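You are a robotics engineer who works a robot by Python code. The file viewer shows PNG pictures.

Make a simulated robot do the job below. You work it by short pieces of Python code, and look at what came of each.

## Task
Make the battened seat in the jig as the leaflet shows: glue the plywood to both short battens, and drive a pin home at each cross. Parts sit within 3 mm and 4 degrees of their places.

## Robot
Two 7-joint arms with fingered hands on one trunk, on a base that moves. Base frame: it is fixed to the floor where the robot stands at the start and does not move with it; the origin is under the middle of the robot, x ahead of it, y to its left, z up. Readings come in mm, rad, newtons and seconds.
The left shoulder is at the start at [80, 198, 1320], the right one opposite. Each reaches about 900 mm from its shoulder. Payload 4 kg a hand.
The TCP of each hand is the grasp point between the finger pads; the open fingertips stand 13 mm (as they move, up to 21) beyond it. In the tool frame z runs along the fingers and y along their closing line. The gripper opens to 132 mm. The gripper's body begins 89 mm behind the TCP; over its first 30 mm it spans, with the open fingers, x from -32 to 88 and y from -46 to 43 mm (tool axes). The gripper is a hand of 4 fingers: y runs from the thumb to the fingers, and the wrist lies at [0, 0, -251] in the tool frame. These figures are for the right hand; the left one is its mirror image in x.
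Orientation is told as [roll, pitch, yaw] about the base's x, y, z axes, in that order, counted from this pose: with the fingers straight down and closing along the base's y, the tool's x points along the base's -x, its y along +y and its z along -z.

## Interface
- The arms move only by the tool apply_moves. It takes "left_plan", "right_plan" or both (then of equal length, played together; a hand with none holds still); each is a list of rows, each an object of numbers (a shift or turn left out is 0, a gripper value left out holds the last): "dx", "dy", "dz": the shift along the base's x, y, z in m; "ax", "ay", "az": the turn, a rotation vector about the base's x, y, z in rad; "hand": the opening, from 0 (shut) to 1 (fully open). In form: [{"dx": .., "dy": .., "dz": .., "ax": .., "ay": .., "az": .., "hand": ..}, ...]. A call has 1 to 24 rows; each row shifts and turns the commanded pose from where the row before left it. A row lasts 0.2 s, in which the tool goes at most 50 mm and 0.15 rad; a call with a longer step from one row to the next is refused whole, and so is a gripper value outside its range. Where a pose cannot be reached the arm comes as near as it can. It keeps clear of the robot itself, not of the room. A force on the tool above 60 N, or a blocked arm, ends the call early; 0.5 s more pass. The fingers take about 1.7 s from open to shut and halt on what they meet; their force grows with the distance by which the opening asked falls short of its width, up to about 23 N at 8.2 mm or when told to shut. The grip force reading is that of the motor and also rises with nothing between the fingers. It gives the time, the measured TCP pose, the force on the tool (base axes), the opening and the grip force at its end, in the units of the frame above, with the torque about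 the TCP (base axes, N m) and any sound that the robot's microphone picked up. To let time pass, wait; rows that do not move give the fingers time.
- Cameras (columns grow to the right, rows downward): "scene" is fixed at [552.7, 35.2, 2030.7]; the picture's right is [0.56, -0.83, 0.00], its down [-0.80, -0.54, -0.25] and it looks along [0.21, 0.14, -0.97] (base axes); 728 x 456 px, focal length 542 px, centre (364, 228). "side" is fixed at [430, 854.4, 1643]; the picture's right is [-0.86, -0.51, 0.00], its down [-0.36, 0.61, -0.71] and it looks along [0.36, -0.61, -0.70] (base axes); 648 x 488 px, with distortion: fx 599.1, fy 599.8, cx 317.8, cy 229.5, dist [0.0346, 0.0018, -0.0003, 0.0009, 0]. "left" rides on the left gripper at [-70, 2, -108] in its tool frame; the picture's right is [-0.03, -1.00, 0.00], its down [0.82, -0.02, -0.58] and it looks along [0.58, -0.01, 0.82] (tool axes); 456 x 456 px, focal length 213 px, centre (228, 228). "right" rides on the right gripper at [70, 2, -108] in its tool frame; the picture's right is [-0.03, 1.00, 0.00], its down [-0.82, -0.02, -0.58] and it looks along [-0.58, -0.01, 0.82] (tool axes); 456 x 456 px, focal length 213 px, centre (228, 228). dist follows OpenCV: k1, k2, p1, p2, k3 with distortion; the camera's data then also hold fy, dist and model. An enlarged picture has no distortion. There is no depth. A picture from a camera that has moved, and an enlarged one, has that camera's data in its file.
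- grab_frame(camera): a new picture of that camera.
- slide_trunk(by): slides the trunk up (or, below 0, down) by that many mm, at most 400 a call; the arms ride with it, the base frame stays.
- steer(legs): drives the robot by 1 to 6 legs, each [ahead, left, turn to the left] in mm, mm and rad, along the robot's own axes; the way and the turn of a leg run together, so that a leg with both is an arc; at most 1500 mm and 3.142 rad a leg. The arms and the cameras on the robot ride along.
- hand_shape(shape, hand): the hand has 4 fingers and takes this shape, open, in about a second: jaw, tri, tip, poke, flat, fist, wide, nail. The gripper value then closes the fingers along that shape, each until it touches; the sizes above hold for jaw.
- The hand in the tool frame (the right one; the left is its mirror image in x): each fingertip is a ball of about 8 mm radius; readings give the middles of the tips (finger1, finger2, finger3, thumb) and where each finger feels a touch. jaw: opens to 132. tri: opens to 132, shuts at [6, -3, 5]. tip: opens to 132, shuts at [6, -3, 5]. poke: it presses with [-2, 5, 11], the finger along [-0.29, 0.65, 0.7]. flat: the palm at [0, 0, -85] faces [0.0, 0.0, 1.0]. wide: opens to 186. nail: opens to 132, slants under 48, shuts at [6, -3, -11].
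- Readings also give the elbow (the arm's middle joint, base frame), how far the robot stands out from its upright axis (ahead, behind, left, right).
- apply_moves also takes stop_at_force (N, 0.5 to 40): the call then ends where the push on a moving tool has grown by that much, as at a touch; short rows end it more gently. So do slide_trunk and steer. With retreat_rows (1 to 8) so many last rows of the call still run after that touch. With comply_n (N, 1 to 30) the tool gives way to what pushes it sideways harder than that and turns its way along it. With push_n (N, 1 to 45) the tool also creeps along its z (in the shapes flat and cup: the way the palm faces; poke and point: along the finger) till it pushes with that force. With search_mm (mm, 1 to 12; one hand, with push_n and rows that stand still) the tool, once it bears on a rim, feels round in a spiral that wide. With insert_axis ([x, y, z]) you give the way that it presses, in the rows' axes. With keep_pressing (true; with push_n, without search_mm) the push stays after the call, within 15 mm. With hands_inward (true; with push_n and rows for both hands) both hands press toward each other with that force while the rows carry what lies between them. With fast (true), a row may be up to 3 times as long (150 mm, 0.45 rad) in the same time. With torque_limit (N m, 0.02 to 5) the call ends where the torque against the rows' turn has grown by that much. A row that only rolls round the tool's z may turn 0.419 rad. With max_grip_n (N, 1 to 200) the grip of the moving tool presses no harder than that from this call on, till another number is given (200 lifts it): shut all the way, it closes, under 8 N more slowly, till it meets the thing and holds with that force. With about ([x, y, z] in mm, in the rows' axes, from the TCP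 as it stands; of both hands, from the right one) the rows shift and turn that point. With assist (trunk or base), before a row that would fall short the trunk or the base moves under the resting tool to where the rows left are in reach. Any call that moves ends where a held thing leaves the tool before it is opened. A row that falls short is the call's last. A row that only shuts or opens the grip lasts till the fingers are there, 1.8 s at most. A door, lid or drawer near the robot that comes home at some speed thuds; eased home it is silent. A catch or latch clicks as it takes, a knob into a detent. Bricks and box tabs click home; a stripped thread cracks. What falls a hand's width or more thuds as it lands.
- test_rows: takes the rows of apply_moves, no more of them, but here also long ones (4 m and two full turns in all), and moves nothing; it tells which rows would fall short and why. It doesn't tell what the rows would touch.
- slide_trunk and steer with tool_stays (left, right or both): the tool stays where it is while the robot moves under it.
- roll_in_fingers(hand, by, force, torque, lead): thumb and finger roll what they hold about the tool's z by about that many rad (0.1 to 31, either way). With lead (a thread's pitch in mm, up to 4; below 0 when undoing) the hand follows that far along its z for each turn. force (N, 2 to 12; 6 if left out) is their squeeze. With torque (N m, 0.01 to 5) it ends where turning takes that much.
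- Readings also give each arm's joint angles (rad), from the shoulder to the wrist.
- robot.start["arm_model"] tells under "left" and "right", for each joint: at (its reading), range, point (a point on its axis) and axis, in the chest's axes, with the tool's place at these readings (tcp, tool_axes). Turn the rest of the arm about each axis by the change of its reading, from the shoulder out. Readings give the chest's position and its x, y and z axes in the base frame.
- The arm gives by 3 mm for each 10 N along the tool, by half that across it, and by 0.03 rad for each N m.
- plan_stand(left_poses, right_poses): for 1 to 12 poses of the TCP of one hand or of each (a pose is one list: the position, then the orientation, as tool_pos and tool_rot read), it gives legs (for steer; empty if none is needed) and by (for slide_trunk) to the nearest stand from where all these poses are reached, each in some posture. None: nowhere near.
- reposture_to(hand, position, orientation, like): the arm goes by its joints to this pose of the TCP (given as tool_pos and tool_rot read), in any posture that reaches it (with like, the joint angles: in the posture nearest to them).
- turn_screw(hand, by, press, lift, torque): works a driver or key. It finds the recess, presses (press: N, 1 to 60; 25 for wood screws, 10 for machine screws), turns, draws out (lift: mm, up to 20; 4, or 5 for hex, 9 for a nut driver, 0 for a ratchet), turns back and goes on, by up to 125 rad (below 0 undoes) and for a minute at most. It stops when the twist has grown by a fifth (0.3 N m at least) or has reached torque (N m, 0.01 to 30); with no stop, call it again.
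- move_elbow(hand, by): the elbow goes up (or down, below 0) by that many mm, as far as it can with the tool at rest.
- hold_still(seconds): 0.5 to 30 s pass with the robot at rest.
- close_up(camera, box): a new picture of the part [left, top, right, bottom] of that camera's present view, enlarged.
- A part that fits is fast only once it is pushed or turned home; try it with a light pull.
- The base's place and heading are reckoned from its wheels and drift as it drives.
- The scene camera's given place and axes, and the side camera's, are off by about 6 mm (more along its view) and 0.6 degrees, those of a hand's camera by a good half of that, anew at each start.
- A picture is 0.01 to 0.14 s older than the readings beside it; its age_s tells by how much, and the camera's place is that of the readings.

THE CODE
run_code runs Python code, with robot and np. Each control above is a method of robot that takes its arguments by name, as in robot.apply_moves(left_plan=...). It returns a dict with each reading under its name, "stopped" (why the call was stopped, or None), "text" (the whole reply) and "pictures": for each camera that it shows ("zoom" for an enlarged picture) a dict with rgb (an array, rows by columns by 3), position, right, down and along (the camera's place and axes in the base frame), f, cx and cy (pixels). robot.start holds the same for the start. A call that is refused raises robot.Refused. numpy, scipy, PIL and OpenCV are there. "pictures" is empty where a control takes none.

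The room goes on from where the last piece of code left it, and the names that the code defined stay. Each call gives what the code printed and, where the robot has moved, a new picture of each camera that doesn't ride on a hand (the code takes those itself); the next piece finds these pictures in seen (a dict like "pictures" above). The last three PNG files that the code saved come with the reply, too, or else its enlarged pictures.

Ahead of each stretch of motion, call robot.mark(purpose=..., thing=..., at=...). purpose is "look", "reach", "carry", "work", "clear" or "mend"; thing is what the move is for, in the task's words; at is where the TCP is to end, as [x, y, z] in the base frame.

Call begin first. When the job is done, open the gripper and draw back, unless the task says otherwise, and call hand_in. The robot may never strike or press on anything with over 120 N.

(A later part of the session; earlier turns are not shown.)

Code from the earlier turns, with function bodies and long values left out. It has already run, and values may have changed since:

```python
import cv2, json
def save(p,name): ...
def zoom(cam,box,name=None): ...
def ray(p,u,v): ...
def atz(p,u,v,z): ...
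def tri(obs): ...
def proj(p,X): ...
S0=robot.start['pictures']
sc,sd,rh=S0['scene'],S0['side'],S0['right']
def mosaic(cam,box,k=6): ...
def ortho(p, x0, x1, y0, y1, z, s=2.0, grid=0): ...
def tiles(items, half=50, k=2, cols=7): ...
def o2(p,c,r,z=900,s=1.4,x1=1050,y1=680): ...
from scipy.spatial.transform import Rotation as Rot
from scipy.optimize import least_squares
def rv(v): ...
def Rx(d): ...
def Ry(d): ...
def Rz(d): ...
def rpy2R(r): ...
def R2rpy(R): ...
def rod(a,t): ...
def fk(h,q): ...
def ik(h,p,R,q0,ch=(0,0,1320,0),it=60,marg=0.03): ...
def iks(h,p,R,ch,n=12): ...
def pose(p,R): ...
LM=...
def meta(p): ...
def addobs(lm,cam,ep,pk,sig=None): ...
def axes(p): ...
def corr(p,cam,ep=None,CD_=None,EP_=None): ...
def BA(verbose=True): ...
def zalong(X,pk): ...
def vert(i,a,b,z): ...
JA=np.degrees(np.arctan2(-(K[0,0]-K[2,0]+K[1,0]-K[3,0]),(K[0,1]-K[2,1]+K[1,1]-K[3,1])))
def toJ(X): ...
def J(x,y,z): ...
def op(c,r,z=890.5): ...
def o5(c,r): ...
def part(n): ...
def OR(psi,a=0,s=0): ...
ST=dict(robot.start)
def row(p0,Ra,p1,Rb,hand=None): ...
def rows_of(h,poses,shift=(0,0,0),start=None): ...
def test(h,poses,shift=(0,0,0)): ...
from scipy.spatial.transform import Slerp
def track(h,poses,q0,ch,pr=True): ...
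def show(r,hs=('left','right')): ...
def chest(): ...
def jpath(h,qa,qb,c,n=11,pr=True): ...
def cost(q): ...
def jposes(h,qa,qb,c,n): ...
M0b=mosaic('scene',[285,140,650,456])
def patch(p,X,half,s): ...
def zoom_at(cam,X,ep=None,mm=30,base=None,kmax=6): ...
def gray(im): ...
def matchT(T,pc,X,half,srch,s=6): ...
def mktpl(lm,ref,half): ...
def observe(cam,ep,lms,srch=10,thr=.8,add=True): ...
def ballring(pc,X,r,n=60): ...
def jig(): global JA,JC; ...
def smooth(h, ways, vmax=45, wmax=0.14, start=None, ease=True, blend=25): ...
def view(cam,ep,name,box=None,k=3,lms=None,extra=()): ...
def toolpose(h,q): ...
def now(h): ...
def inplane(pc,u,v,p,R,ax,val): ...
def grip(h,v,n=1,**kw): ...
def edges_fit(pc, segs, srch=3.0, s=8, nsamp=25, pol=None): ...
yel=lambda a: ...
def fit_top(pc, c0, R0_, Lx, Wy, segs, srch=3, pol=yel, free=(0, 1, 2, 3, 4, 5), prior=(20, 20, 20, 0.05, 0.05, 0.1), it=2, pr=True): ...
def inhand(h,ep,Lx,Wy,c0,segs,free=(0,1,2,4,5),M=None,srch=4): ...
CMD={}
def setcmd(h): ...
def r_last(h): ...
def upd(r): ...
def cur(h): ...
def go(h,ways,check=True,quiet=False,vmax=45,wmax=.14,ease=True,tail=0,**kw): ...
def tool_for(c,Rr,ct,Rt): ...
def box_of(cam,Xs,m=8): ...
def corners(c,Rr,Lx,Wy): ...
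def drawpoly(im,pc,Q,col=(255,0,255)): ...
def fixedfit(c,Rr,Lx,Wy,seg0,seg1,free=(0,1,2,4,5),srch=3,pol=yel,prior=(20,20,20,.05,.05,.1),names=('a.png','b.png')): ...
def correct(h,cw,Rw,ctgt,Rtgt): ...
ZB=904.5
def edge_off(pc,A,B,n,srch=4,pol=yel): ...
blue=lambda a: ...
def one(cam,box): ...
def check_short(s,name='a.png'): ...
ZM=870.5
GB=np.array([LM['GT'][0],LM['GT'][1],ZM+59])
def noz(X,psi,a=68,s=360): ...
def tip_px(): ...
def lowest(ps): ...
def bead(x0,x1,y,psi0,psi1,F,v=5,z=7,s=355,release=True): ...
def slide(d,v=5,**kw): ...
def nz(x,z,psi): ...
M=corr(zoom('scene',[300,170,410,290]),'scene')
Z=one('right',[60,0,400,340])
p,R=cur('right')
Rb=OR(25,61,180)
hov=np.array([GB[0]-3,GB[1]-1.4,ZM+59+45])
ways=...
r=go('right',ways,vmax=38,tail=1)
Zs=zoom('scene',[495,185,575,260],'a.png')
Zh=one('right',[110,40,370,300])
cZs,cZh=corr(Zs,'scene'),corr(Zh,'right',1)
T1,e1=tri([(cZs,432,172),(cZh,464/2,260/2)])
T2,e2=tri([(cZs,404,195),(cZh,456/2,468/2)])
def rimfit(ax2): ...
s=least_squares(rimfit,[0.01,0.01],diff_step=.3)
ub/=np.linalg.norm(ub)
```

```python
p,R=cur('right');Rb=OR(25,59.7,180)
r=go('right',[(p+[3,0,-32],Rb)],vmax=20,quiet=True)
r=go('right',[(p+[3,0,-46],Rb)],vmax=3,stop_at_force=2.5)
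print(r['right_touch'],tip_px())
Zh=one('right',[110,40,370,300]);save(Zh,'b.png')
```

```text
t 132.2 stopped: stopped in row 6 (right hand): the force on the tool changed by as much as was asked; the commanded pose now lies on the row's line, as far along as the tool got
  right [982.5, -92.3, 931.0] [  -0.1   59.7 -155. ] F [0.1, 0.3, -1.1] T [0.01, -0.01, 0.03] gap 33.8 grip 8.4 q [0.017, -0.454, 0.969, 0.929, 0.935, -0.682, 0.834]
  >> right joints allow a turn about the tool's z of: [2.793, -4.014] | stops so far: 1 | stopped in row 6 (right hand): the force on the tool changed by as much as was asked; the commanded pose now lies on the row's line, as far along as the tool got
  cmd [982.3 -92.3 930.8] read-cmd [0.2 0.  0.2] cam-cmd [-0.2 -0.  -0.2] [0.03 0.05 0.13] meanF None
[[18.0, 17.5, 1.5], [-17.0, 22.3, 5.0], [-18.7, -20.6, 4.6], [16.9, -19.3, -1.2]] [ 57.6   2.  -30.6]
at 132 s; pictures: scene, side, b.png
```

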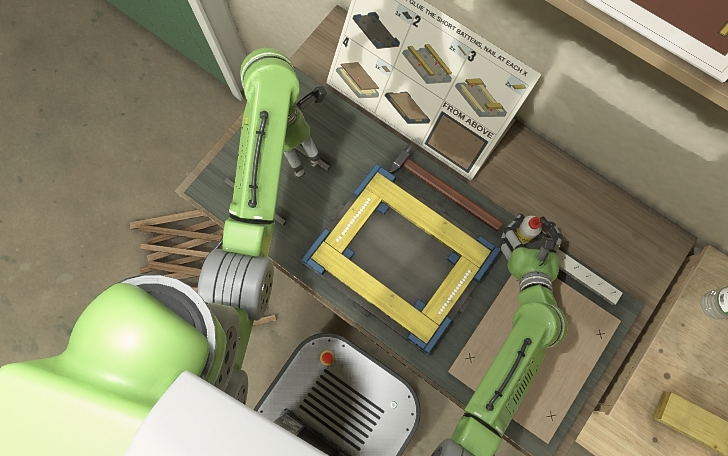

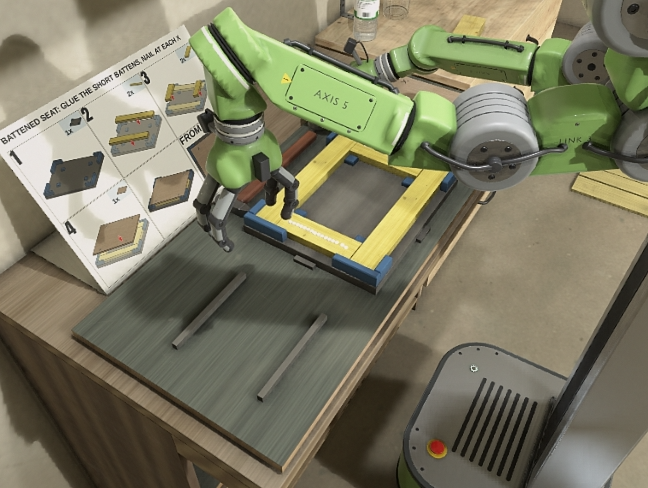

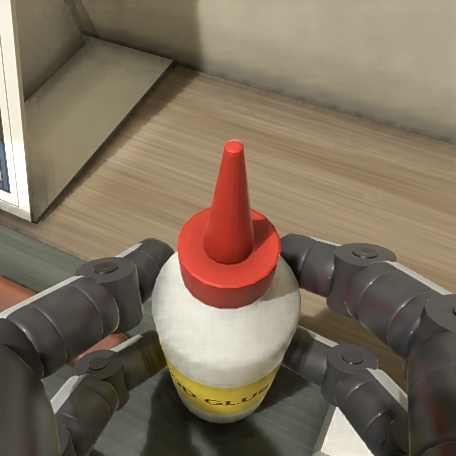

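```python
robot.mark(purpose='clear',thing='glue bottle',at=[900,-150,1000])
r=grip('right',0.56,max_grip_n=200)
print(tri([(corr(zoom('scene',[500,205,560,250],'a.png'),'scene'),0,0),(cZh,0,0)])[0]*0)
Xs=np.array([LM['X%d'%i] for i in(1,2,3,4)]);PC=Xs.mean(0);PA=np.degrees(np.arctan2(*(Xs[0]+Xs[1]-Xs[2]-Xs[3])[[1,0]]));print(PC,PA,[ (Rz(PA).T@(LM[l]-PC)).round(1) for l in('X1','X2','X3','X4','P1','P2','P4')])
GAP=80.;W=GAP/2+8
def edge_pose(h,C,ang,tau,out=0,dz=0,flip=False):
    # C: plywood top centre; ang: heading of its long axis toward the left hand; ball centre level with top + dz
    n=Rz(ang)@[1 if h=='left' else -1,0,0];t=np.radians(tau);Z=np.array([0,0,1.])
    zt=-np.cos(t)*Z-np.sin(t)*n;yp=np.cos(t)*n-np.sin(t)*Z
    yt=yp if (h=='left')!=flip else -yp
    B=np.array(C)+n*(149.7+8+out)+Z*dz
    return B-W*yp-5*zt,np.array([np.cross(yt,zt),yt,zt]).T
def segd(a,b,c,d):
    t=np.linspace(0,1,12)[:,None];A=a+t*(b-a);B=c+t*(d-c);return np.linalg.norm(A[:,None]-B[None],axis=2).min()
def links(h,q,ch):
    p,R,ps,_=fk(h,q);return np.array([ps[1],ps[2],ps[3],ps[5],p-90*R[:,2]])@Rz(ch[3]).T+ch[:3]
def armdist(ql,qr,ch):
    A,B=links('left',ql,ch),links('right',qr,ch);return min(segd(A[i],A[i+1],B[j],B[j+1]) for i in range(4) for j in range(4))
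JT=J(0,0.2,ZB+8)
path=[(PC+[0,0,40],PA,8,0),(PC,PA,8,0),(PC+[0,0,12],PA,25,-4),(PC+[-15,0,70],PA,25,-4),(PC+[-25,110,70],PA+30,25,-4),(PC+[-20,220,70],PA+60,25,-4),(JT+[0,0,30],JA+90,25,-4),(JT,JA+90,25,-4)]
for ch in [(350,-15,1408,-27),(340,-15,1408,-30)]:
  for fl in (False,True):
    ql,qr=np.array(ST['left_joint angles']),np.array(ST['right_joint angles']);print(ch,fl)
    ql,_,_=ik('left',*edge_pose('left',*path[0][:3]),[-0.3,0.2,0.6,0.8,0.7,-2.1,1.2],ch);qr,_,_=ik('right',*edge_pose('right',*path[0][:3],flip=fl),[0,-0.6,1,1.4,0.8,-2.1,0],ch)
    for C,ang,tau,dz in path:
        ql,a=track('left',[edge_pose('left',C,ang,tau,0,dz)],ql,ch,False);qr,b=track('right',[edge_pose('right',C,ang,tau,0,dz,fl)],qr,ch,False)
        print(ql.round(2),qr.round(2),round(a,1),round(b,1),round(armdist(ql,qr,ch)))
```

```text
t 133.8 stopped: None
  right [982.7, -92.6, 931.7] [  -0.1   59.7 -155. ] F [-0.3, -0.1, -0.1] T [-0.01, 0.0, -0.02] gap 72.4 grip 0.2 q [0.016, -0.454, 0.969, 0.929, 0.935, -0.679, 0.834]
  >> right joints allow a turn about the tool's z of: [2.793, -4.014] | stops so far: 1
  tips [[18.2, 43.9, 4.7], [-18.3, 44.6, 6.3], [-17.9, -44.5, 5.4], [18.3, -43.9, 4.8]] []
[ 0. -0.  0.]
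[ 787.9080419  -237.9792819   878.11695705] -1.3917861156648537 [array([100. ,  97.5,   0.1]), array([ 99.9, -97.5,  -0. ]), array([-100. ,   97.5,   -0. ]), array([-99.9, -97.5,  -0.1]), array([149.4, 119.8,   0. ]), array([ 149.8, -119.8,   -0. ]), array([-149.2, -119.7,   -0.1])]
(350, -15, 1408, -27) False
[-0.24  0.59  0.46  0.51  0.78 -2.06  1.38] [-0.45 -0.63  1.1   1.34  0.7  -2.07  0.7 ] 0.0 0.0 187
[-0.24  0.67  0.29  0.48  0.69 -1.89  1.29] [-0.45 -0.59  0.99  1.31  0.62 -1.93  0.62] 0.0 0.0 193
[-0.16  0.84  0.06  0.58  1.01 -2.25  1.4 ] [-0.45 -0.8   0.89  1.64  0.45 -1.53  0.45] 32.1 0.0 268
[-0.18  1.23 -0.2   0.33  0.98 -2.12  1.34] [-0.45 -0.91  1.01  1.77  0.53 -1.72  0.53] 0.1 0.0 285
[ 0.16 -0.02  1.25  0.39  1.29 -2.46  1.83] [-0.44 -0.85  1.01  1.71  0.79 -1.82  0.07] 0.0 0.0 309
[ 0.6  -0.57  1.59  0.62  1.31 -2.45  1.92] [-0.53 -0.54  1.03  1.41  1.02 -2.   -0.23] 0.0 0.0 309
[ 1.07 -0.73  1.62  0.75  1.29 -2.42  1.93] [-0.7   0.03  0.83  0.93  1.11 -2.05 -0.55] 0.0 0.0 283
[ 1.07 -0.68  1.5   0.77  1.23 -2.34  1.86] [-0.7   0.05  0.75  0.92  1.06 -1.95 -0.63] 0.0 0.0 286
(350, -15, 1408, -27) True
[-0.24  0.59  0.46  0.51  0.78 -2.06  1.38] [-0.45 -0.4   0.69  1.65  0.81 -2.26 -2.33] 0.0 0.0 187
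[-0.24  0.67  0.29  0.48  0.69 -1.89  1.29] [-0.45 -0.37  0.57  1.62  0.71 -2.09 -2.43] 0.0 0.0 193
[-0.16  0.84  0.06  0.58  1.01 -2.25  1.4 ] [-0.45 -0.56  0.47  1.91  0.51 -1.67 -2.64] 32.1 0.0 268
[-0.18  1.23 -0.2   0.33  0.98 -2.12  1.34] [-0.45 -0.64  0.59  2.04  0.61 -1.9  -2.54] 0.1 0.0 285
[ 0.16 -0.02  1.25  0.39  1.29 -2.46  1.83] [-0.44 -0.58  0.59  1.99  0.87 -1.99 -2.96] 0.0 0.0 309
[ 0.6  -0.57  1.59  0.62  1.31 -2.45  1.92] [-0.54  0.24 -0.38  2.3   1.32 -2.45 -2.97] 0.0 21.4 309
[ 1.07 -0.73  1.62  0.75  1.29 -2.42  1.93] [-0.71  0.39  0.02  1.74  1.67 -2.78 -2.97] 0.0 72.3 275
[ 1.07 -0.68  1.5   0.77  1.23 -2.34  1.86] [-0.71  0.57 -0.38  1.95  1.66 -2.78 -2.97] 0.0 97.2 271
(340, -15, 1408, -30) False
[-0.17  0.57  0.48  0.52  0.79 -2.07  1.38] [-0.5  -0.55  1.09  1.27  0.7  -2.06  0.69] 0.0 0.0 183
[-0.17  0.64  0.32  0.49  0.7  -1.91  1.28] [-0.5  -0.51  0.98  1.24  0.62 -1.93  0.62] 0.0 0.0 189
[-0.1   0.86  0.03  0.57  1.   -2.24  1.37] [-0.5  -0.73  0.9   1.57  0.46 -1.55  0.45] 30.6 0.0 265
[-0.11  1.09 -0.06  0.39  1.05 -2.23  1.41] [-0.49 -0.84  1.03  1.69  0.54 -1.74  0.53] 0.0 0.0 273
[ 0.23  0.03  0.98  0.72  1.52 -2.74  2.08] [-0.49 -0.77  1.02  1.64  0.79 -1.83  0.07] 0.0 0.0 298
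[ 0.67 -0.44  1.28  0.93  1.57 -2.76  2.2 ] [-0.57 -0.46  1.01  1.34  1.02 -2.   -0.24] 0.0 0.0 309
[ 1.14 -0.56  1.29  1.05  1.55 -2.72  2.21] [-0.74  0.13  0.77  0.87  1.1  -2.02 -0.59] 0.0 0.0 274
[ 1.14 -0.49  1.11  1.11  1.47 -2.64  2.12] [-0.74  0.15  0.69  0.86  1.05 -1.93 -0.66] 0.0 0.0 280
(340, -15, 1408, -30) True
[-0.17  0.57  0.48  0.52  0.79 -2.07  1.38] [-0.5  -0.33  0.68  1.58  0.81 -2.25 -2.33] 0.0 0.0 184
[-0.17  0.64  0.32  0.49  0.7  -1.91  1.28] [-0.5  -0.3   0.57  1.56  0.71 -2.09 -2.44] 0.0 0.0 189
[-0.1   0.86  0.03  0.57  1.   -2.24  1.37] [-0.5  -0.5   0.48  1.85  0.51 -1.68 -2.63] 30.6 0.0 265
[-0.11  1.09 -0.06  0.39  1.05 -2.23  1.41] [-0.49 -0.57  0.61  1.97  0.62 -1.91 -2.53] 0.0 0.0 273
[ 0.23  0.03  0.98  0.72  1.52 -2.74  2.08] [-0.49 -0.51  0.6   1.92  0.88 -2.   -2.96] 0.0 0.0 298
[ 0.67 -0.44  1.28  0.93  1.57 -2.76  2.2 ] [-0.58  0.27 -0.32  2.22  1.32 -2.46 -2.97] 0.0 25.1 306
[ 1.14 -0.56  1.29  1.05  1.55 -2.72  2.21] [-0.75  0.41  0.08  1.65  1.68 -2.79 -2.97] 0.0 80.5 274
[ 1.14 -0.49  1.11  1.11  1.47 -2.64  2.12] [-0.75  0.59 -0.32  1.87  1.67 -2.79 -2.97] 0.0 106.4 274
at 134 s; pictures: scene, side, a.png
```

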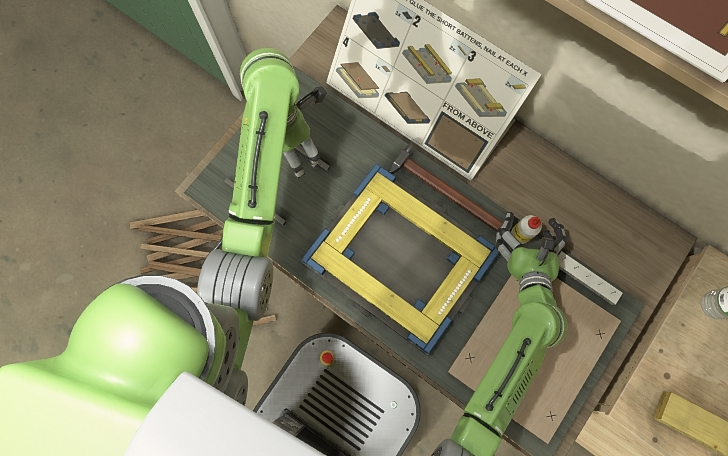

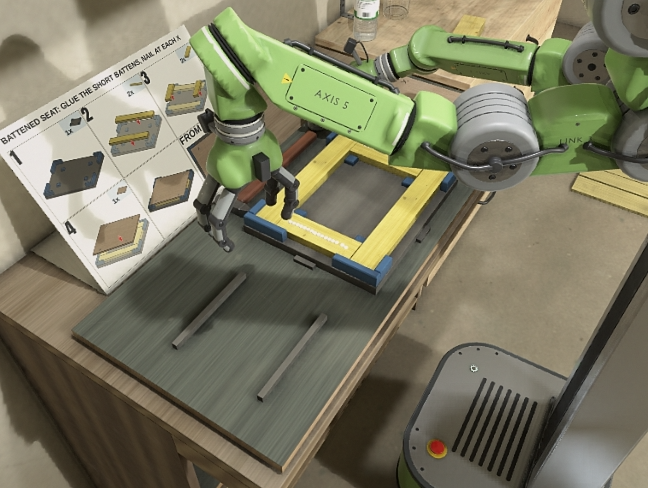

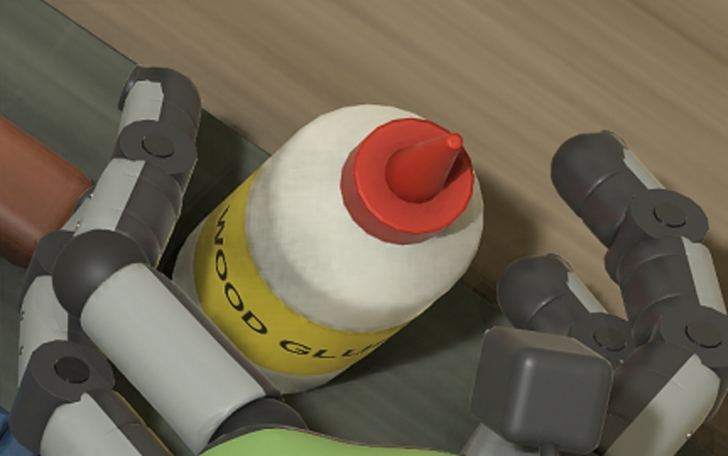

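```python
C0=corr(M0b,'scene')
save(ortho(C0,580,680,-330,-150,ZM,6,10),'a.png');save(ortho(C0,920,1020,-330,-150,ZM+8,6,10),'b.png')
ux=Rz(PA)@[1,0,0];PD=PC-32*ux
def pp(C,ang,tl,dzl,tr=11,dzr=-4,out=0): return edge_pose('left',C,ang,tl,out,dzl),edge_pose('right',C,ang,tr,out,dzr)
path=[(PC+[0,0,45],PA,8,1),(PC,PA,8,1),(PD,PA,8,1),(PD+[0,0,20],PA,33,-1.4),(PD+[0,10,75],PA+3,33,-1.4),(PD+[5,120,75],PA+32,33,-1.4),(PD+[15,230,70],PA+62,33,-1.4),(JT+[0,0,30],JA+90,33,-1.4),(JT,JA+90,33,-1.4)]
def wr(pose_,h,ch):
    w=pose_[0]-251*pose_[1][:,2];s=Rz(ch[3]).T@(w-ch[:3])-[76.5,197.5*(1 if h=='left' else -1),0];return np.hypot(*s[:2]),np.linalg.norm(s),np.degrees(np.arctan2(s[1],s[0])),s[2]
best=[]
for bx in range(280,400,15):
  for by in range(-90,40,15):
    for hd in range(-45,-9,5):
      for bz in(1380,1408):
        ch=np.array([bx,by,bz,hd]);m=1e9
        for i,w in enumerate(path):
            L,Rr=pp(*w)
            if i<2: Rr=pp(PD+(w[0]-PC),*w[1:])[1]
            a,b=wr(L,'left',ch),wr(Rr,'right',ch)
            m=min(m,632-a[1],632-b[1],a[0]-300,b[0]-(270 if b[2]>15 else 300))
        best.append((m,bx,by,hd,bz))
print(sorted(best)[::-1][:25])
```

```text
[(np.float64(46.141573516887945), 370, -90, -45, 1380), (np.float64(44.098658783563906), 370, -75, -45, 1380), (np.float64(43.43956927429349), 355, -60, -45, 1380), (np.float64(43.339249507145155), 370, -75, -45, 1408), (np.float64(42.9121655216743), 355, -90, -40, 1380), (np.float64(42.76259430042711), 370, -60, -45, 1408), (np.float64(42.76259430042711), 370, -60, -45, 1380), (np.float64(42.1424568004702), 370, -45, -45, 1380), (np.float64(41.219470854395695), 355, -75, -45, 1380), (np.float64(40.603796485131966), 370, -30, -45, 1380), (np.float64(37.86263037157005), 370, -90, -45, 1408), (np.float64(36.43437573948643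), 355, -45, -45, 1380), (np.float64(36.25145651819571), 355, -75, -40, 1380), (np.float64(35.87491516946636), 370, -45, -45, 1408), (np.float64(35.762322193792784), 355, -90, -45, 1380), (np.float64(32.88022756999135), 370, -15, -45, 1380), (np.float64(31.54404318898537), 340, -60, -45, 1380), (np.float64(31.363620787729133), 355, -60, -45, 1408), (np.float64(31.343045919443057), 385, -90, -45, 1408), (np.float64(31.343045919443057), 385, -90, -45, 1380), (np.float64(30.846811413629098), 355, -90, -40, 1408), (np.float64(30.822587465922993), 340, -90, -40, 1380), (np.float64(30.648079959760707), 355, -75, -45, 1408), (np.float64(30.3682000174839), 370, -90, -40, 1408), (np.float64(30.3682000174839), 370, -90, -40, 1380)]
at 134 s; pictures: a.png, b.png
```

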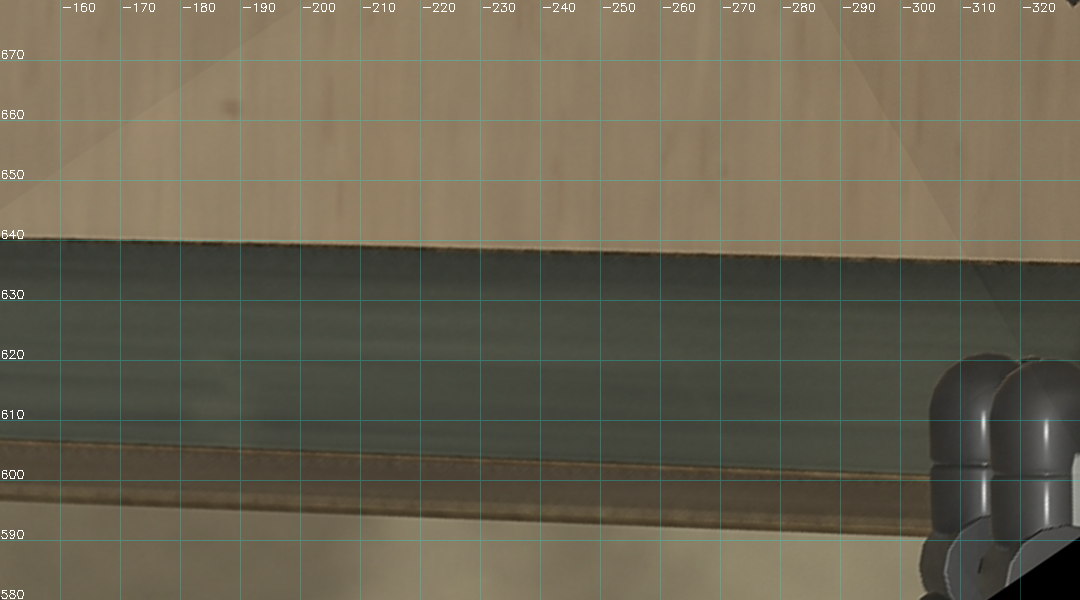

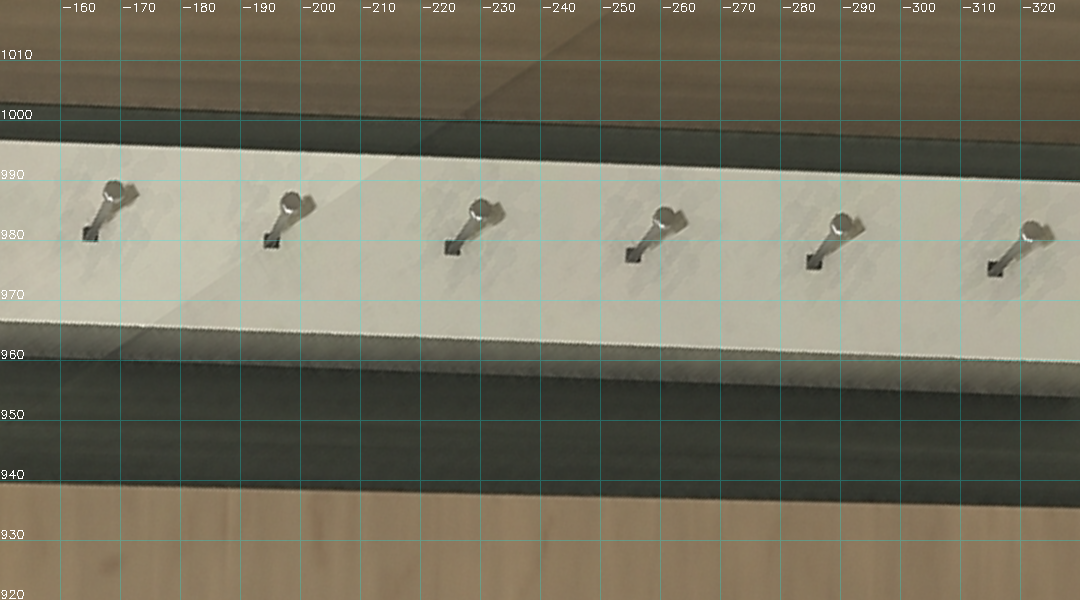

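```python
cs,cd=corr(sc,'scene'),corr(sd,'side')
for n,uv in [('planks',(572,190)),('planks',(648,215)),('planks',(578,150))]: print(n,atz(cd,*uv,0).round())
print('bench top corner',tri([(cs,610,414),(cd,463,88)]))
print('handle',[atz(cd,527,48,z).round() for z in(500,600,700)])
save(one('side',[380,0,648,200]),'a.png');save(one('scene',[500,300,728,456]),'b.png')
im=S0['right']['rgb'];pc=corr(S0['right'],'right',0);save(ortho(pc,0,900,-900,700,0,.7,100),'c.png')
```

```text
planks [  475. -1288.     0.]
planks [  185. -1285.     0.]
planks [  519. -1570.     0.]
bench top corner (array([ 768.13668489, -444.51768021,  838.35953572]), [5.4089533738960975, 5.408953373896214])
handle [array([  813., -1375.,   500.]), array([  779., -1180.,   600.]), array([ 745., -985.,  700.])]
at 134 s; pictures: a.png, b.png, c.png
```

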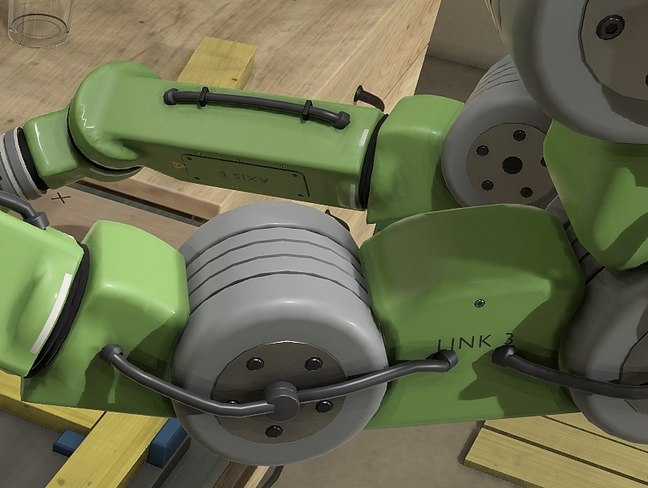

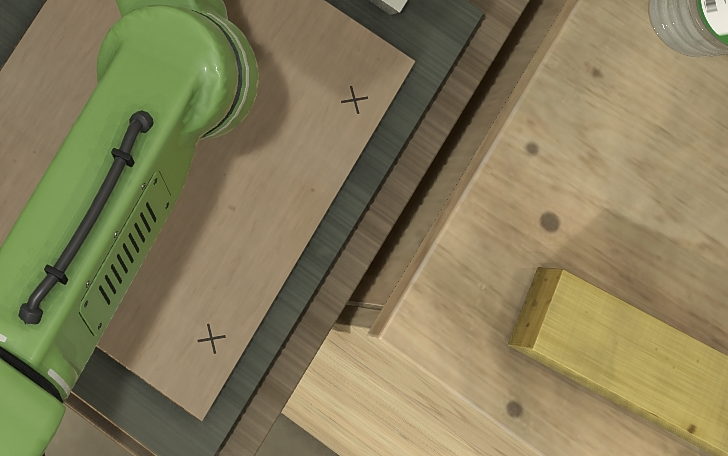

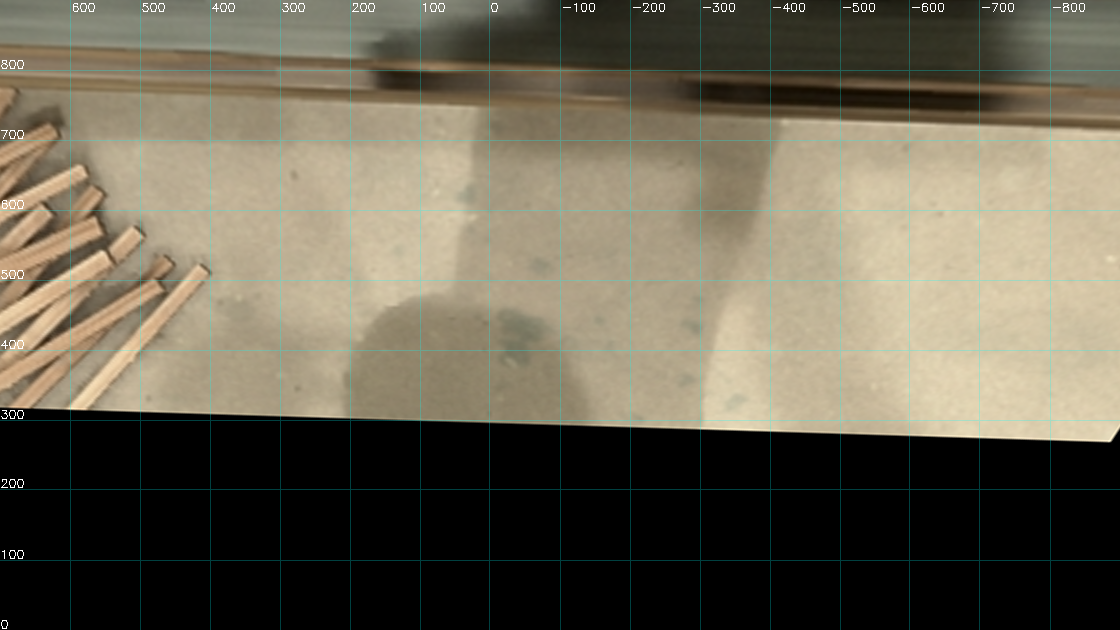

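```python
PD=PC-39*ux
NEW=np.array([362.,-42,-42])
bx,by,bh=ST['robot x, y, heading'];bh=np.degrees(bh)
def tocur(w):
    D=Rz(bh-NEW[2]);return (D@(np.array(w[0])-[NEW[0],NEW[1],0])+[bx,by,0],D@w[1])+tuple(w[2:])
path=[(PC+[0,0,45],PA,8,1),(PC,PA,8,1),(PD,PA,8,1),(PD+[0,0,20],PA,33,-1.4),(PD+[0,10,70],PA+3,33,-1.4),(PD+[5,120,70],PA+32,33,-1.4),(PD+[18,230,70],PA+62,33,-1.4),(JT+[0,0,30],JA+90,33,-1.4),(JT,JA+90,33,-1.4)]
LP=[pp(*w)[0] for w in path];RPs=[pp(*((PD+(w[0]-PC),)+w[1:] if i<2 else w))[1] for i,w in enumerate(path)]
L0=(LP[0][0]+[0,0,105],LP[0][1],GAP/132);R0p=(RPs[0][0]+[0,0,40],RPs[0][1],GAP/132)
p,R=cur('right');zt=R[:,2]
wl=[tocur(L0)];wr_=[(p-45*zt+[0,0,35],R),([850,-110,1010],Rot.from_matrix([R,tocur(R0p)[1]]).mean().as_matrix()),tocur(R0p)]
c=chest()
ql,_=track('left',wl+[tocur(w) for w in LP],ST['left_joint angles'],c)
qr,_=track('right',wr_+[tocur(w) for w in RPs],ST['right_joint angles'],c)
def test2(Lp,Rp):
    return robot.test_rows(left_plan=rows_of('left',Lp),right_plan=rows_of('right',Rp))['text']
print(test2([cur('left')]*2+wl+[tocur(w) for w in LP],wr_+[tocur(w) for w in RPs]))
```

```text
[ 903.  228. 1041.] [ 0.07  0.06  1.26  0.53  1.13 -2.58  1.71] err 0.0/0.0 elb [ 627.  229. 1239.]
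[903. 228. 936.] [ 0.07  0.1   0.88  0.7   0.9  -2.26  1.47] err 0.0/0.0 elb [ 623.  229. 1184.]
[903. 228. 891.] [ 0.07  0.16  0.73  0.7   0.8  -2.11  1.36] err 0.0/0.0 elb [ 624.  229. 1169.]
[873. 202. 891.] [ 0.02 -0.01  0.84  0.79  0.84 -2.15  1.45] err 0.0/0.0 elb [ 593.  219. 1159.]
[880. 208. 927.] [ 0.15  0.52  0.6   0.26  1.22 -2.4   1.49] err 0.0/0.0 elb [ 694.  254. 1229.]
[869. 220. 977.] [ 0.19  0.36  0.97  0.14  1.36 -2.56  1.66] err 0.0/0.0 elb [ 673.  259. 1252.]
[748. 337. 977.] [ 0.63 -0.29  1.58  0.22  1.42 -2.6   1.76] err 0.0/0.0 elb [ 545.  289. 1241.]
[622. 431. 977.] [ 1.17 -0.58  1.62  0.53  1.59 -2.79  1.94] err 0.0/0.0 elb [ 474.  283. 1220.]
[515. 498. 971.] [ 1.62 -0.51  1.56  0.53  1.57 -2.76  1.94] err 0.0/0.0 elb [ 442.  298. 1214.]
[515. 498. 941.] [ 1.62 -0.46  1.39  0.62  1.51 -2.69  1.87] err 0.0/0.0 elb [ 442.  299. 1192.]
[ 947. -109.  989.] [ 0.07 -0.69  1.16  1.11  0.91 -0.84  0.96] err 0.0/0.0 elb [ 446. -179. 1150.]
[ 850 -110 1010] [ 0.15 -0.8   1.35  1.25  1.07 -1.71  0.54] err 0.0/0.0 elb [ 444. -179. 1172.]
[704.  58. 973.] [-0.75 -0.84  1.42  1.23  0.65 -1.99  0.69] err 0.0/0.0 elb [ 444. -180. 1181.]
[704.  58. 933.] [-0.75 -0.79  1.32  1.2   0.59 -1.86  0.63] err 0.0/0.0 elb [ 442. -182. 1168.]
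[704.  58. 888.] [-0.75 -0.73  1.2   1.15  0.52 -1.72  0.57] err 0.0/0.0 elb [ 442. -182. 1155.]
[704.  58. 888.] [-0.75 -0.73  1.2   1.15  0.52 -1.72  0.57] err 0.0/0.0 elb [ 442. -182. 1155.]
[704.  58. 908.] [-0.75 -0.76  1.25  1.18  0.55 -1.78  0.59] err 0.0/0.0 elb [ 442. -182. 1160.]
[701.  61. 958.] [-0.75 -0.82  1.38  1.23  0.64 -1.94  0.62] err 0.0/0.0 elb [ 443. -181. 1175.]
[679. 116. 958.] [-0.85 -0.67  1.33  1.14  0.73 -1.99  0.25] err 0.0/0.0 elb [ 463. -159. 1170.]
[673. 204. 958.] [-0.96 -0.29  1.18  0.89  0.82 -2.03 -0.13] err 0.0/0.0 elb [ 507.  -92. 1175.]
[663. 319. 953.] [-1.08  0.31  0.79  0.55  0.8  -1.93 -0.55] err 0.0/0.0 elb [ 548.   12. 1209.]
[663. 319. 923.] [-1.08  0.34  0.7   0.55  0.76 -1.83 -0.61] err 0.0/0.0 elb [ 549.   13. 1200.]
every row is in reach
left fingertips at the last pose, as now bent (base frame): [[505.0, 539.0, 911.0], [478.0, 516.0, 911.0], [530.0, 453.0, 964.0], [558.0, 477.0, 964.0]]
right fingertips at the last pose, as now bent (base frame): [[622.0, 343.0, 927.0], [649.0, 366.0, 926.0], [706.0, 298.0, 910.0], [677.0, 276.0, 910.0]]
at 134 s; pictures: scene, side
```

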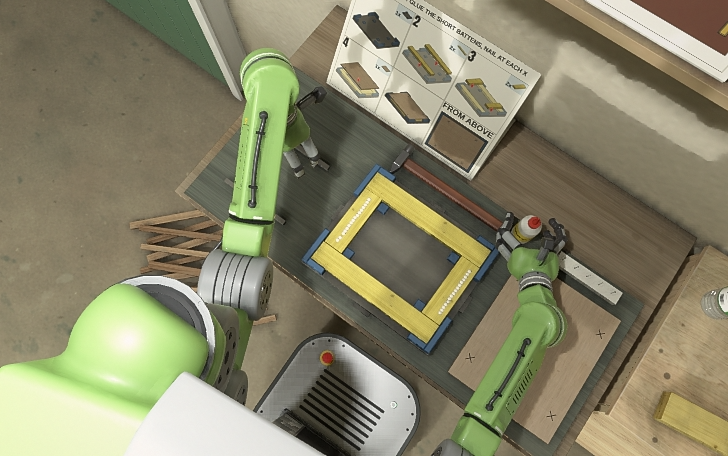

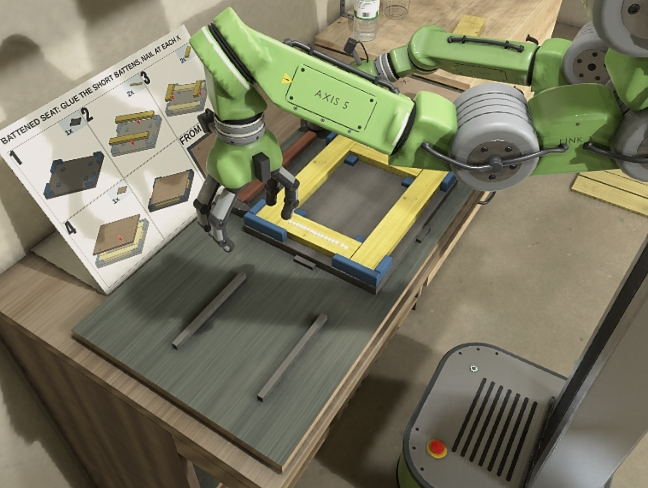

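```python
NEW=np.array([352.,-50,-36])
def go2(Lp,Rp,check=True,quiet=False,**kw):
    n=max(len(Lp),len(Rp));Lp=list(Lp)+[Lp[-1]]*(n-len(Lp));Rp=list(Rp)+[Rp[-1]]*(n-len(Rp))
    if check:
        st=max(1,int(np.ceil(n/24)));t=test2(Lp[::-1][::st][::-1],Rp[::-1][::st][::-1]).split('\n')[0]
        if not t.startswith('every'): raise Exception(t)
    a,b=rows_of('left',Lp),rows_of('right',Rp);nc=int(np.ceil(n/24));per=int(np.ceil(n/nc))
    for i in range(0,n,per):
        r=robot.apply_moves(left_plan=a[i:i+per],right_plan=b[i:i+per],**kw);upd(r)
        if r['stopped']: break
    if r['stopped'] or 'push_n' in kw: setcmd('left');setcmd('right')
    else: CMD['left']=Lp[-1][:2];CMD['right']=Rp[-1][:2]
    if not quiet:
        show(r)
        for h in('left','right'): print('  ',h,'read-cmd',(r_last(h)[0]-CMD[h][0]).round(1),'meanF',r.get(h+'_mean force'),'touch',r.get(h+'_touch'))
    return r
wl=[tocur(L0)];wr_=[(p-45*zt+[0,0,35],R,None,25),([850,-110,1010],Rot.from_matrix([R,tocur(R0p)[1]]).mean().as_matrix()),tocur(R0p)]
print(test2([cur('left')]*2+wl+[tocur(w) for w in LP],wr_+[tocur(w) for w in RPs]).split('\n')[0])
Rp=smooth('right',wr_,vmax=38);Lp=smooth('left',wl,vmax=15);Lp=[cur('left')+(None,)]*max(0,len(Rp)-len(Lp))+Lp
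robot.mark(purpose='reach',thing='plywood',at=wr_[-1][0].tolist())
r=go2(Lp,Rp)
if not r['stopped']:
    # arc leg: displacement given along the robot's own turning axes
    d=Rz(-bh)[:2,:2]@(NEW[:2]-[bx,by]);th=np.radians(NEW[2]-bh)
    V=np.array([[np.sin(th),-(1-np.cos(th))],[1-np.cos(th),np.sin(th)]])/th;leg=np.linalg.solve(V,d);print(leg,th)
    robot.mark(purpose='reach',thing='plywood',at=L0[0].tolist())
    r=show(robot.steer(legs=[[float(leg[0]),float(leg[1]),float(th)]]));print(r['robot x, y, heading'],r['chest position'])
save(robot.grab_frame(camera='left')['pictures']['left'],'a.png');save(robot.grab_frame(camera='right')['pictures']['right'],'b.png')
```

```text
every row is in reach
t 136.2 stopped: stopped in row 9 (right hand): the arm was blocked (upper arm on the robot's body); the commanded pose is now the measured one
  left [849.4, 315.2, 1053.7] [ -2.6   0.5 -32.1] F [0.6, -0.2, -0.4] T [0.0, 0.0, -0.01] gap 79.6 grip 0.1 q [0.257, -0.281, 1.527, 0.686, 1.086, -2.592, 1.822]
  right [901.5, -107.7, 1001.1] [  18.4   47.6 -119.3] F [-0.1, 0.1, 0.1] T [0.02, 0.03, -0.01] gap 72.4 grip 0.1 q [0.147, -0.766, 1.25, 1.215, 1.016, -1.288, 0.742]
  >> left joints allow a turn about the tool's z of: [5.061, -1.222] | right joints allow a turn about the tool's z of: [0.349, -3.84] | the right upper arm leant on something, up to 56 N | hardest press of base, trunk or arm so far: 51 N | stops so far: 2 | stopped in row 9 (right hand): the arm was blocked (upper arm on the robot's body); the commanded pose is now the measured one
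   left read-cmd [-0.2 -0.1  0. ] meanF None touch None
   right read-cmd [ 0.4 -0.2 -0.7] meanF None touch None
at 136 s; hardest press of base, trunk or arm so far: 51 N; pictures: scene, side, a.png, b.png
```

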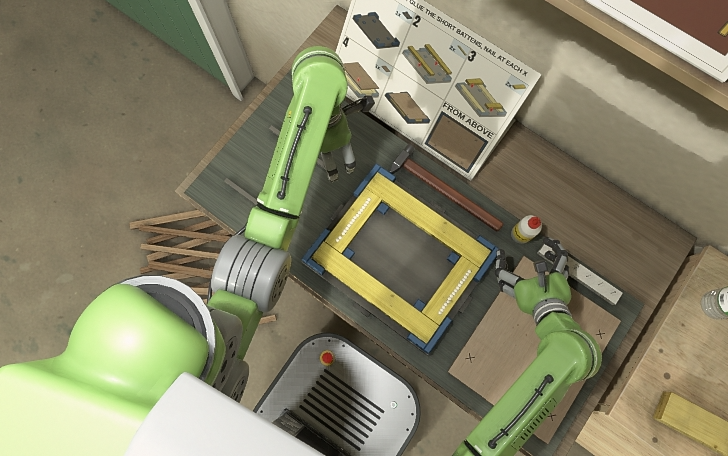

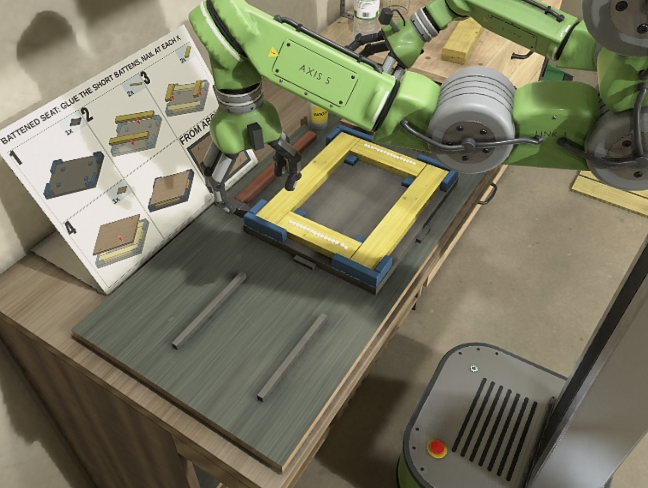

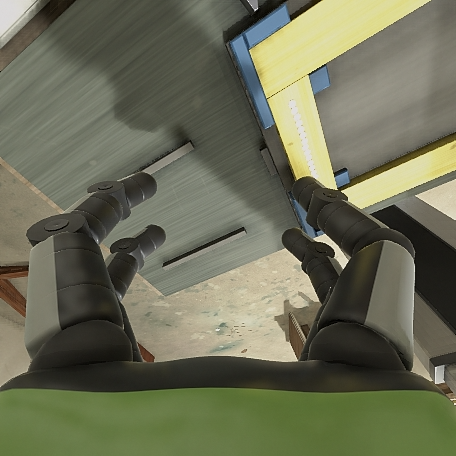

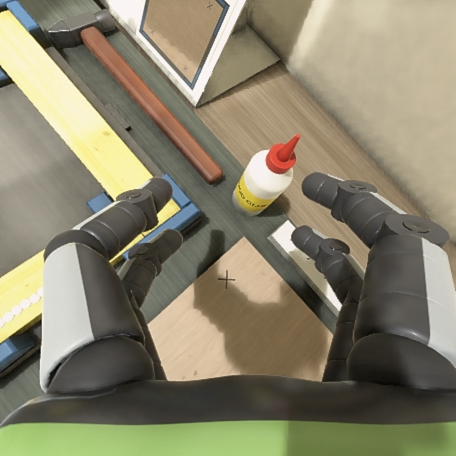

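```python
def bodymargin(h,q):
    P3=fk(h,q)[2][2];ext=60*abs(np.cos(q[0]))+50*abs(np.sin(q[0]))
    return max(P3[0]-ext+105,abs(P3[1])-225)
def simulate(h,ps,q=None,ch=None):
    ch=ch or chest();q=np.array(ST[h+'_joint angles'] if q is None else q,float);Q=[];E=[]
    for w in ps:
        q,e1,e2=ik(h,w[0],w[1],q,ch,it=30,marg=.01);Q.append(q);E.append(e1+100*e2)
    return np.array(Q),np.array(E),np.array([bodymargin(h,x) for x in Q])
def guard(h,ps,need=14):
    Q,E,Mg=simulate(h,ps);m0=bodymargin(h,np.array(ST[h+'_joint angles']))
    if E.max()>3 or (Mg<np.minimum(need,m0+np.arange(len(Mg))*1.0-0.5)).any(): raise Exception('%s guard: err %.1f margins %s'%(h,E.max(),Mg.round()))
    return Q,Mg
_test,_test2=test,test2
def test(h,ps,shift=(0,0,0)):
    guard(h,ps);return _test(h,ps,shift)
def test2(Lp,Rp):
    guard('left',Lp);guard('right',Rp);return _test2(Lp,Rp)
for h,q in [('right',[0.147,-0.766,1.25,1.215,1,-1.3,.7]),('left',[0.016,-0.85,1.358,1.3,.8,-2.3,1.6]),('right',[0.12,-0.752,1.173,1,1,-1,0]),('left',[0.846,-0.531,0.969,1.3,.8,-2.3,0])]: print(round(bodymargin(h,np.array(q)),1),end=' ')
p,R=cur('right');Re=tocur(R0p)[1];sl=Slerp([0,1],Rot.from_matrix([R,Re]));print(p-251*R[:,2])
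wr_=[([895,-55,985],sl(.2).as_matrix(),None,25),([850,10,975],sl(.55).as_matrix()),([780,45,972],sl(.9).as_matrix()),tocur(R0p)]
Rp=smooth('right',wr_,vmax=35);Q,E,Mg=simulate('right',Rp);print(np.c_[Q,E,Mg,[w[0] for w in Rp]].round(2))
Lp=smooth('left',wl,vmax=12);Ql,E,Mg=simulate('left',Lp);print(Ql[-1].round(2),Mg.min(),len(Lp),armdist(Ql[-1],Q[-1],chest()))
chN=(NEW[0],NEW[1],1408,NEW[2])
for h,ps,q in(('left',LP,Ql[-1]),('right',RPs,Q[-1])):
    dense=smooth(h,ps,vmax=30,start=ps[0]);Q_,E,Mg=simulate(h,dense,q,chN);print(h,E.max().round(1),Mg.min().round(),Q_[-1].round(2))
```

```text
0.1 -5.0 2.5 48.4 [ 745.87411315 -221.84252404 1162.53353262]
[[  0.11  -0.74   1.25   1.2    0.99  -1.3    0.74   0.     3.87 899.87 -96.78 998.41]
 [  0.04  -0.71   1.25   1.17   0.94  -1.33   0.73   0.    10.43 897.28 -74.54 991.27]
 [ -0.04  -0.68   1.26   1.15   0.89  -1.38   0.72   0.    14.19 892.61 -53.23 985.07]
 [ -0.1   -0.68   1.27   1.14   0.85  -1.44   0.71   0.    12.52 881.4  -35.35 981.98]
 [ -0.17  -0.67   1.29   1.13   0.81  -1.5    0.7    0.01  11.79 869.33 -17.92 979.3 ]
 [ -0.24  -0.65   1.31   1.11   0.77  -1.57   0.7    0.01  12.73 857.27  -0.49 976.61]
 [ -0.32  -0.65   1.32   1.1    0.74  -1.64   0.69   0.01  13.34 842.43  13.62 974.71]
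 [ -0.38  -0.66   1.35   1.1    0.71  -1.71   0.69   0.01  12.42 823.76  23.12 973.88]
 [ -0.45  -0.66   1.37   1.09   0.69  -1.79   0.68   0.01  18.99 804.99  32.5  973.07]
 [ -0.53  -0.67   1.39   1.08   0.67  -1.87   0.68   0.01  26.3  785.81  41.48 972.31]
 [ -0.6   -0.74   1.42   1.13   0.65  -1.92   0.7    0.01  37.31 758.09  41.85 972.37]
 [ -0.66  -0.86   1.46   1.2    0.64  -1.95   0.72   0.01  51.27 725.53  37.16 972.92]
 [ -0.69  -0.91   1.47   1.24   0.63  -1.97   0.73   0.    58.24 709.87  34.9  973.18]]
[-0.02  0.19  1.16  0.47  1.09 -2.53  1.66] 71.41547182495552 14 204.5579043181466
left 0.0 58.0 [ 1.46 -0.43  1.45  0.51  1.44 -2.58  1.82]
right 0.0 44.0 [-1.01  0.31  0.75  0.54  0.76 -1.84 -0.57]
at 136 s; hardest press of base, trunk or arm so far: 51 N; pictures: none, as the robot has not moved
```

```python
wr_=[([905,-50,985],sl(.15).as_matrix(),None,22),([868,18,975],sl(.5).as_matrix()),([795,62,972],sl(.88).as_matrix()),tocur(R0p)]
Rp=smooth('right',wr_,vmax=30);print(simulate('right',Rp)[2].round())
robot.mark(purpose='reach',thing='plywood',at=wr_[-1][0].tolist())
r=go2(Lp,Rp)
if not r['stopped']:
    d=Rz(-bh)[:2,:2]@(NEW[:2]-[bx,by]);th=np.radians(NEW[2]-bh)
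    V=np.array([[np.sin(th),-(1-np.cos(th))],[1-np.cos(th),np.sin(th)]])/th;leg=np.linalg.solve(V,d);print(leg,th)
    robot.mark(purpose='reach',thing='plywood',at=L0[0].tolist())
    r=show(robot.steer(legs=[[float(leg[0]),float(leg[1]),float(th)]]));print(r['robot x, y, heading'],r['chest position'])
save(robot.grab_frame(camera='left')['pictures']['left'],'a.png');save(robot.grab_frame(camera='right')['pictures']['right'],'b.png')
```

```text
[ 4. 10. 16. 16. 16. 18. 21. 21. 21. 23. 26. 31. 42. 53. 59.]
t 139.7 stopped: None
  left [923.7, 183.1, 1040.6] [ -8.   -0.1 -55.1] F [0.2, -0.2, 0.3] T [0.01, -0.04, -0.01] gap 79.6 grip 0.1 q [-0.026, 0.168, 1.208, 0.454, 1.087, -2.519, 1.66]
  right [710.1, 33.6, 971.8] [ 11.3   0.1 -55.9] F [0.3, 0.1, 0.3] T [-0.01, 0.03, 0.02] gap 79.0 grip 0.0 q [-0.695, -0.942, 1.485, 1.253, 0.616, -1.95, 0.733]
  >> left joints allow a turn about the tool's z of: [4.887, -1.571] | right joints allow a turn about the tool's z of: [2.269, -4.014] | the right upper arm leant on something, up to 18 N | hardest press of base, trunk or arm so far: 51 N | stops so far: 2
   left read-cmd [-1.5 -0.1 -0.1] meanF None touch None
   right read-cmd [ 0.2 -1.3 -1.4] meanF None touch None
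[  2.97394889 -70.23257957] -0.6273185307179586
t 142.1 stopped: None
  left [894.7, -248.2, 1039.3] [ -8.    0.  -91.8] F [0.0, 0.4, -0.4] T [0.0, -0.02, 0.04] gap 79.6 grip 0.1 q [-0.026, 0.166, 1.21, 0.454, 1.087, -2.519, 1.66]
  right [633.9, -238.4, 971.2] [ 11.2   0.1 -92.8] F [0.1, 0.0, 0.4] T [0.01, 0.02, 0.02] gap 79.0 grip 0.0 q [-0.693, -0.939, 1.487, 1.25, 0.618, -1.951, 0.733]
  >> hardest press of base, trunk or arm so far: 51 N | stops so far: 2
[349.2, -46.8, -0.641] [353.4, -45.8, 1408.6]
at 142 s; hardest press of base, trunk or arm so far: 51 N; pictures: scene, side, a.png, b.png
```

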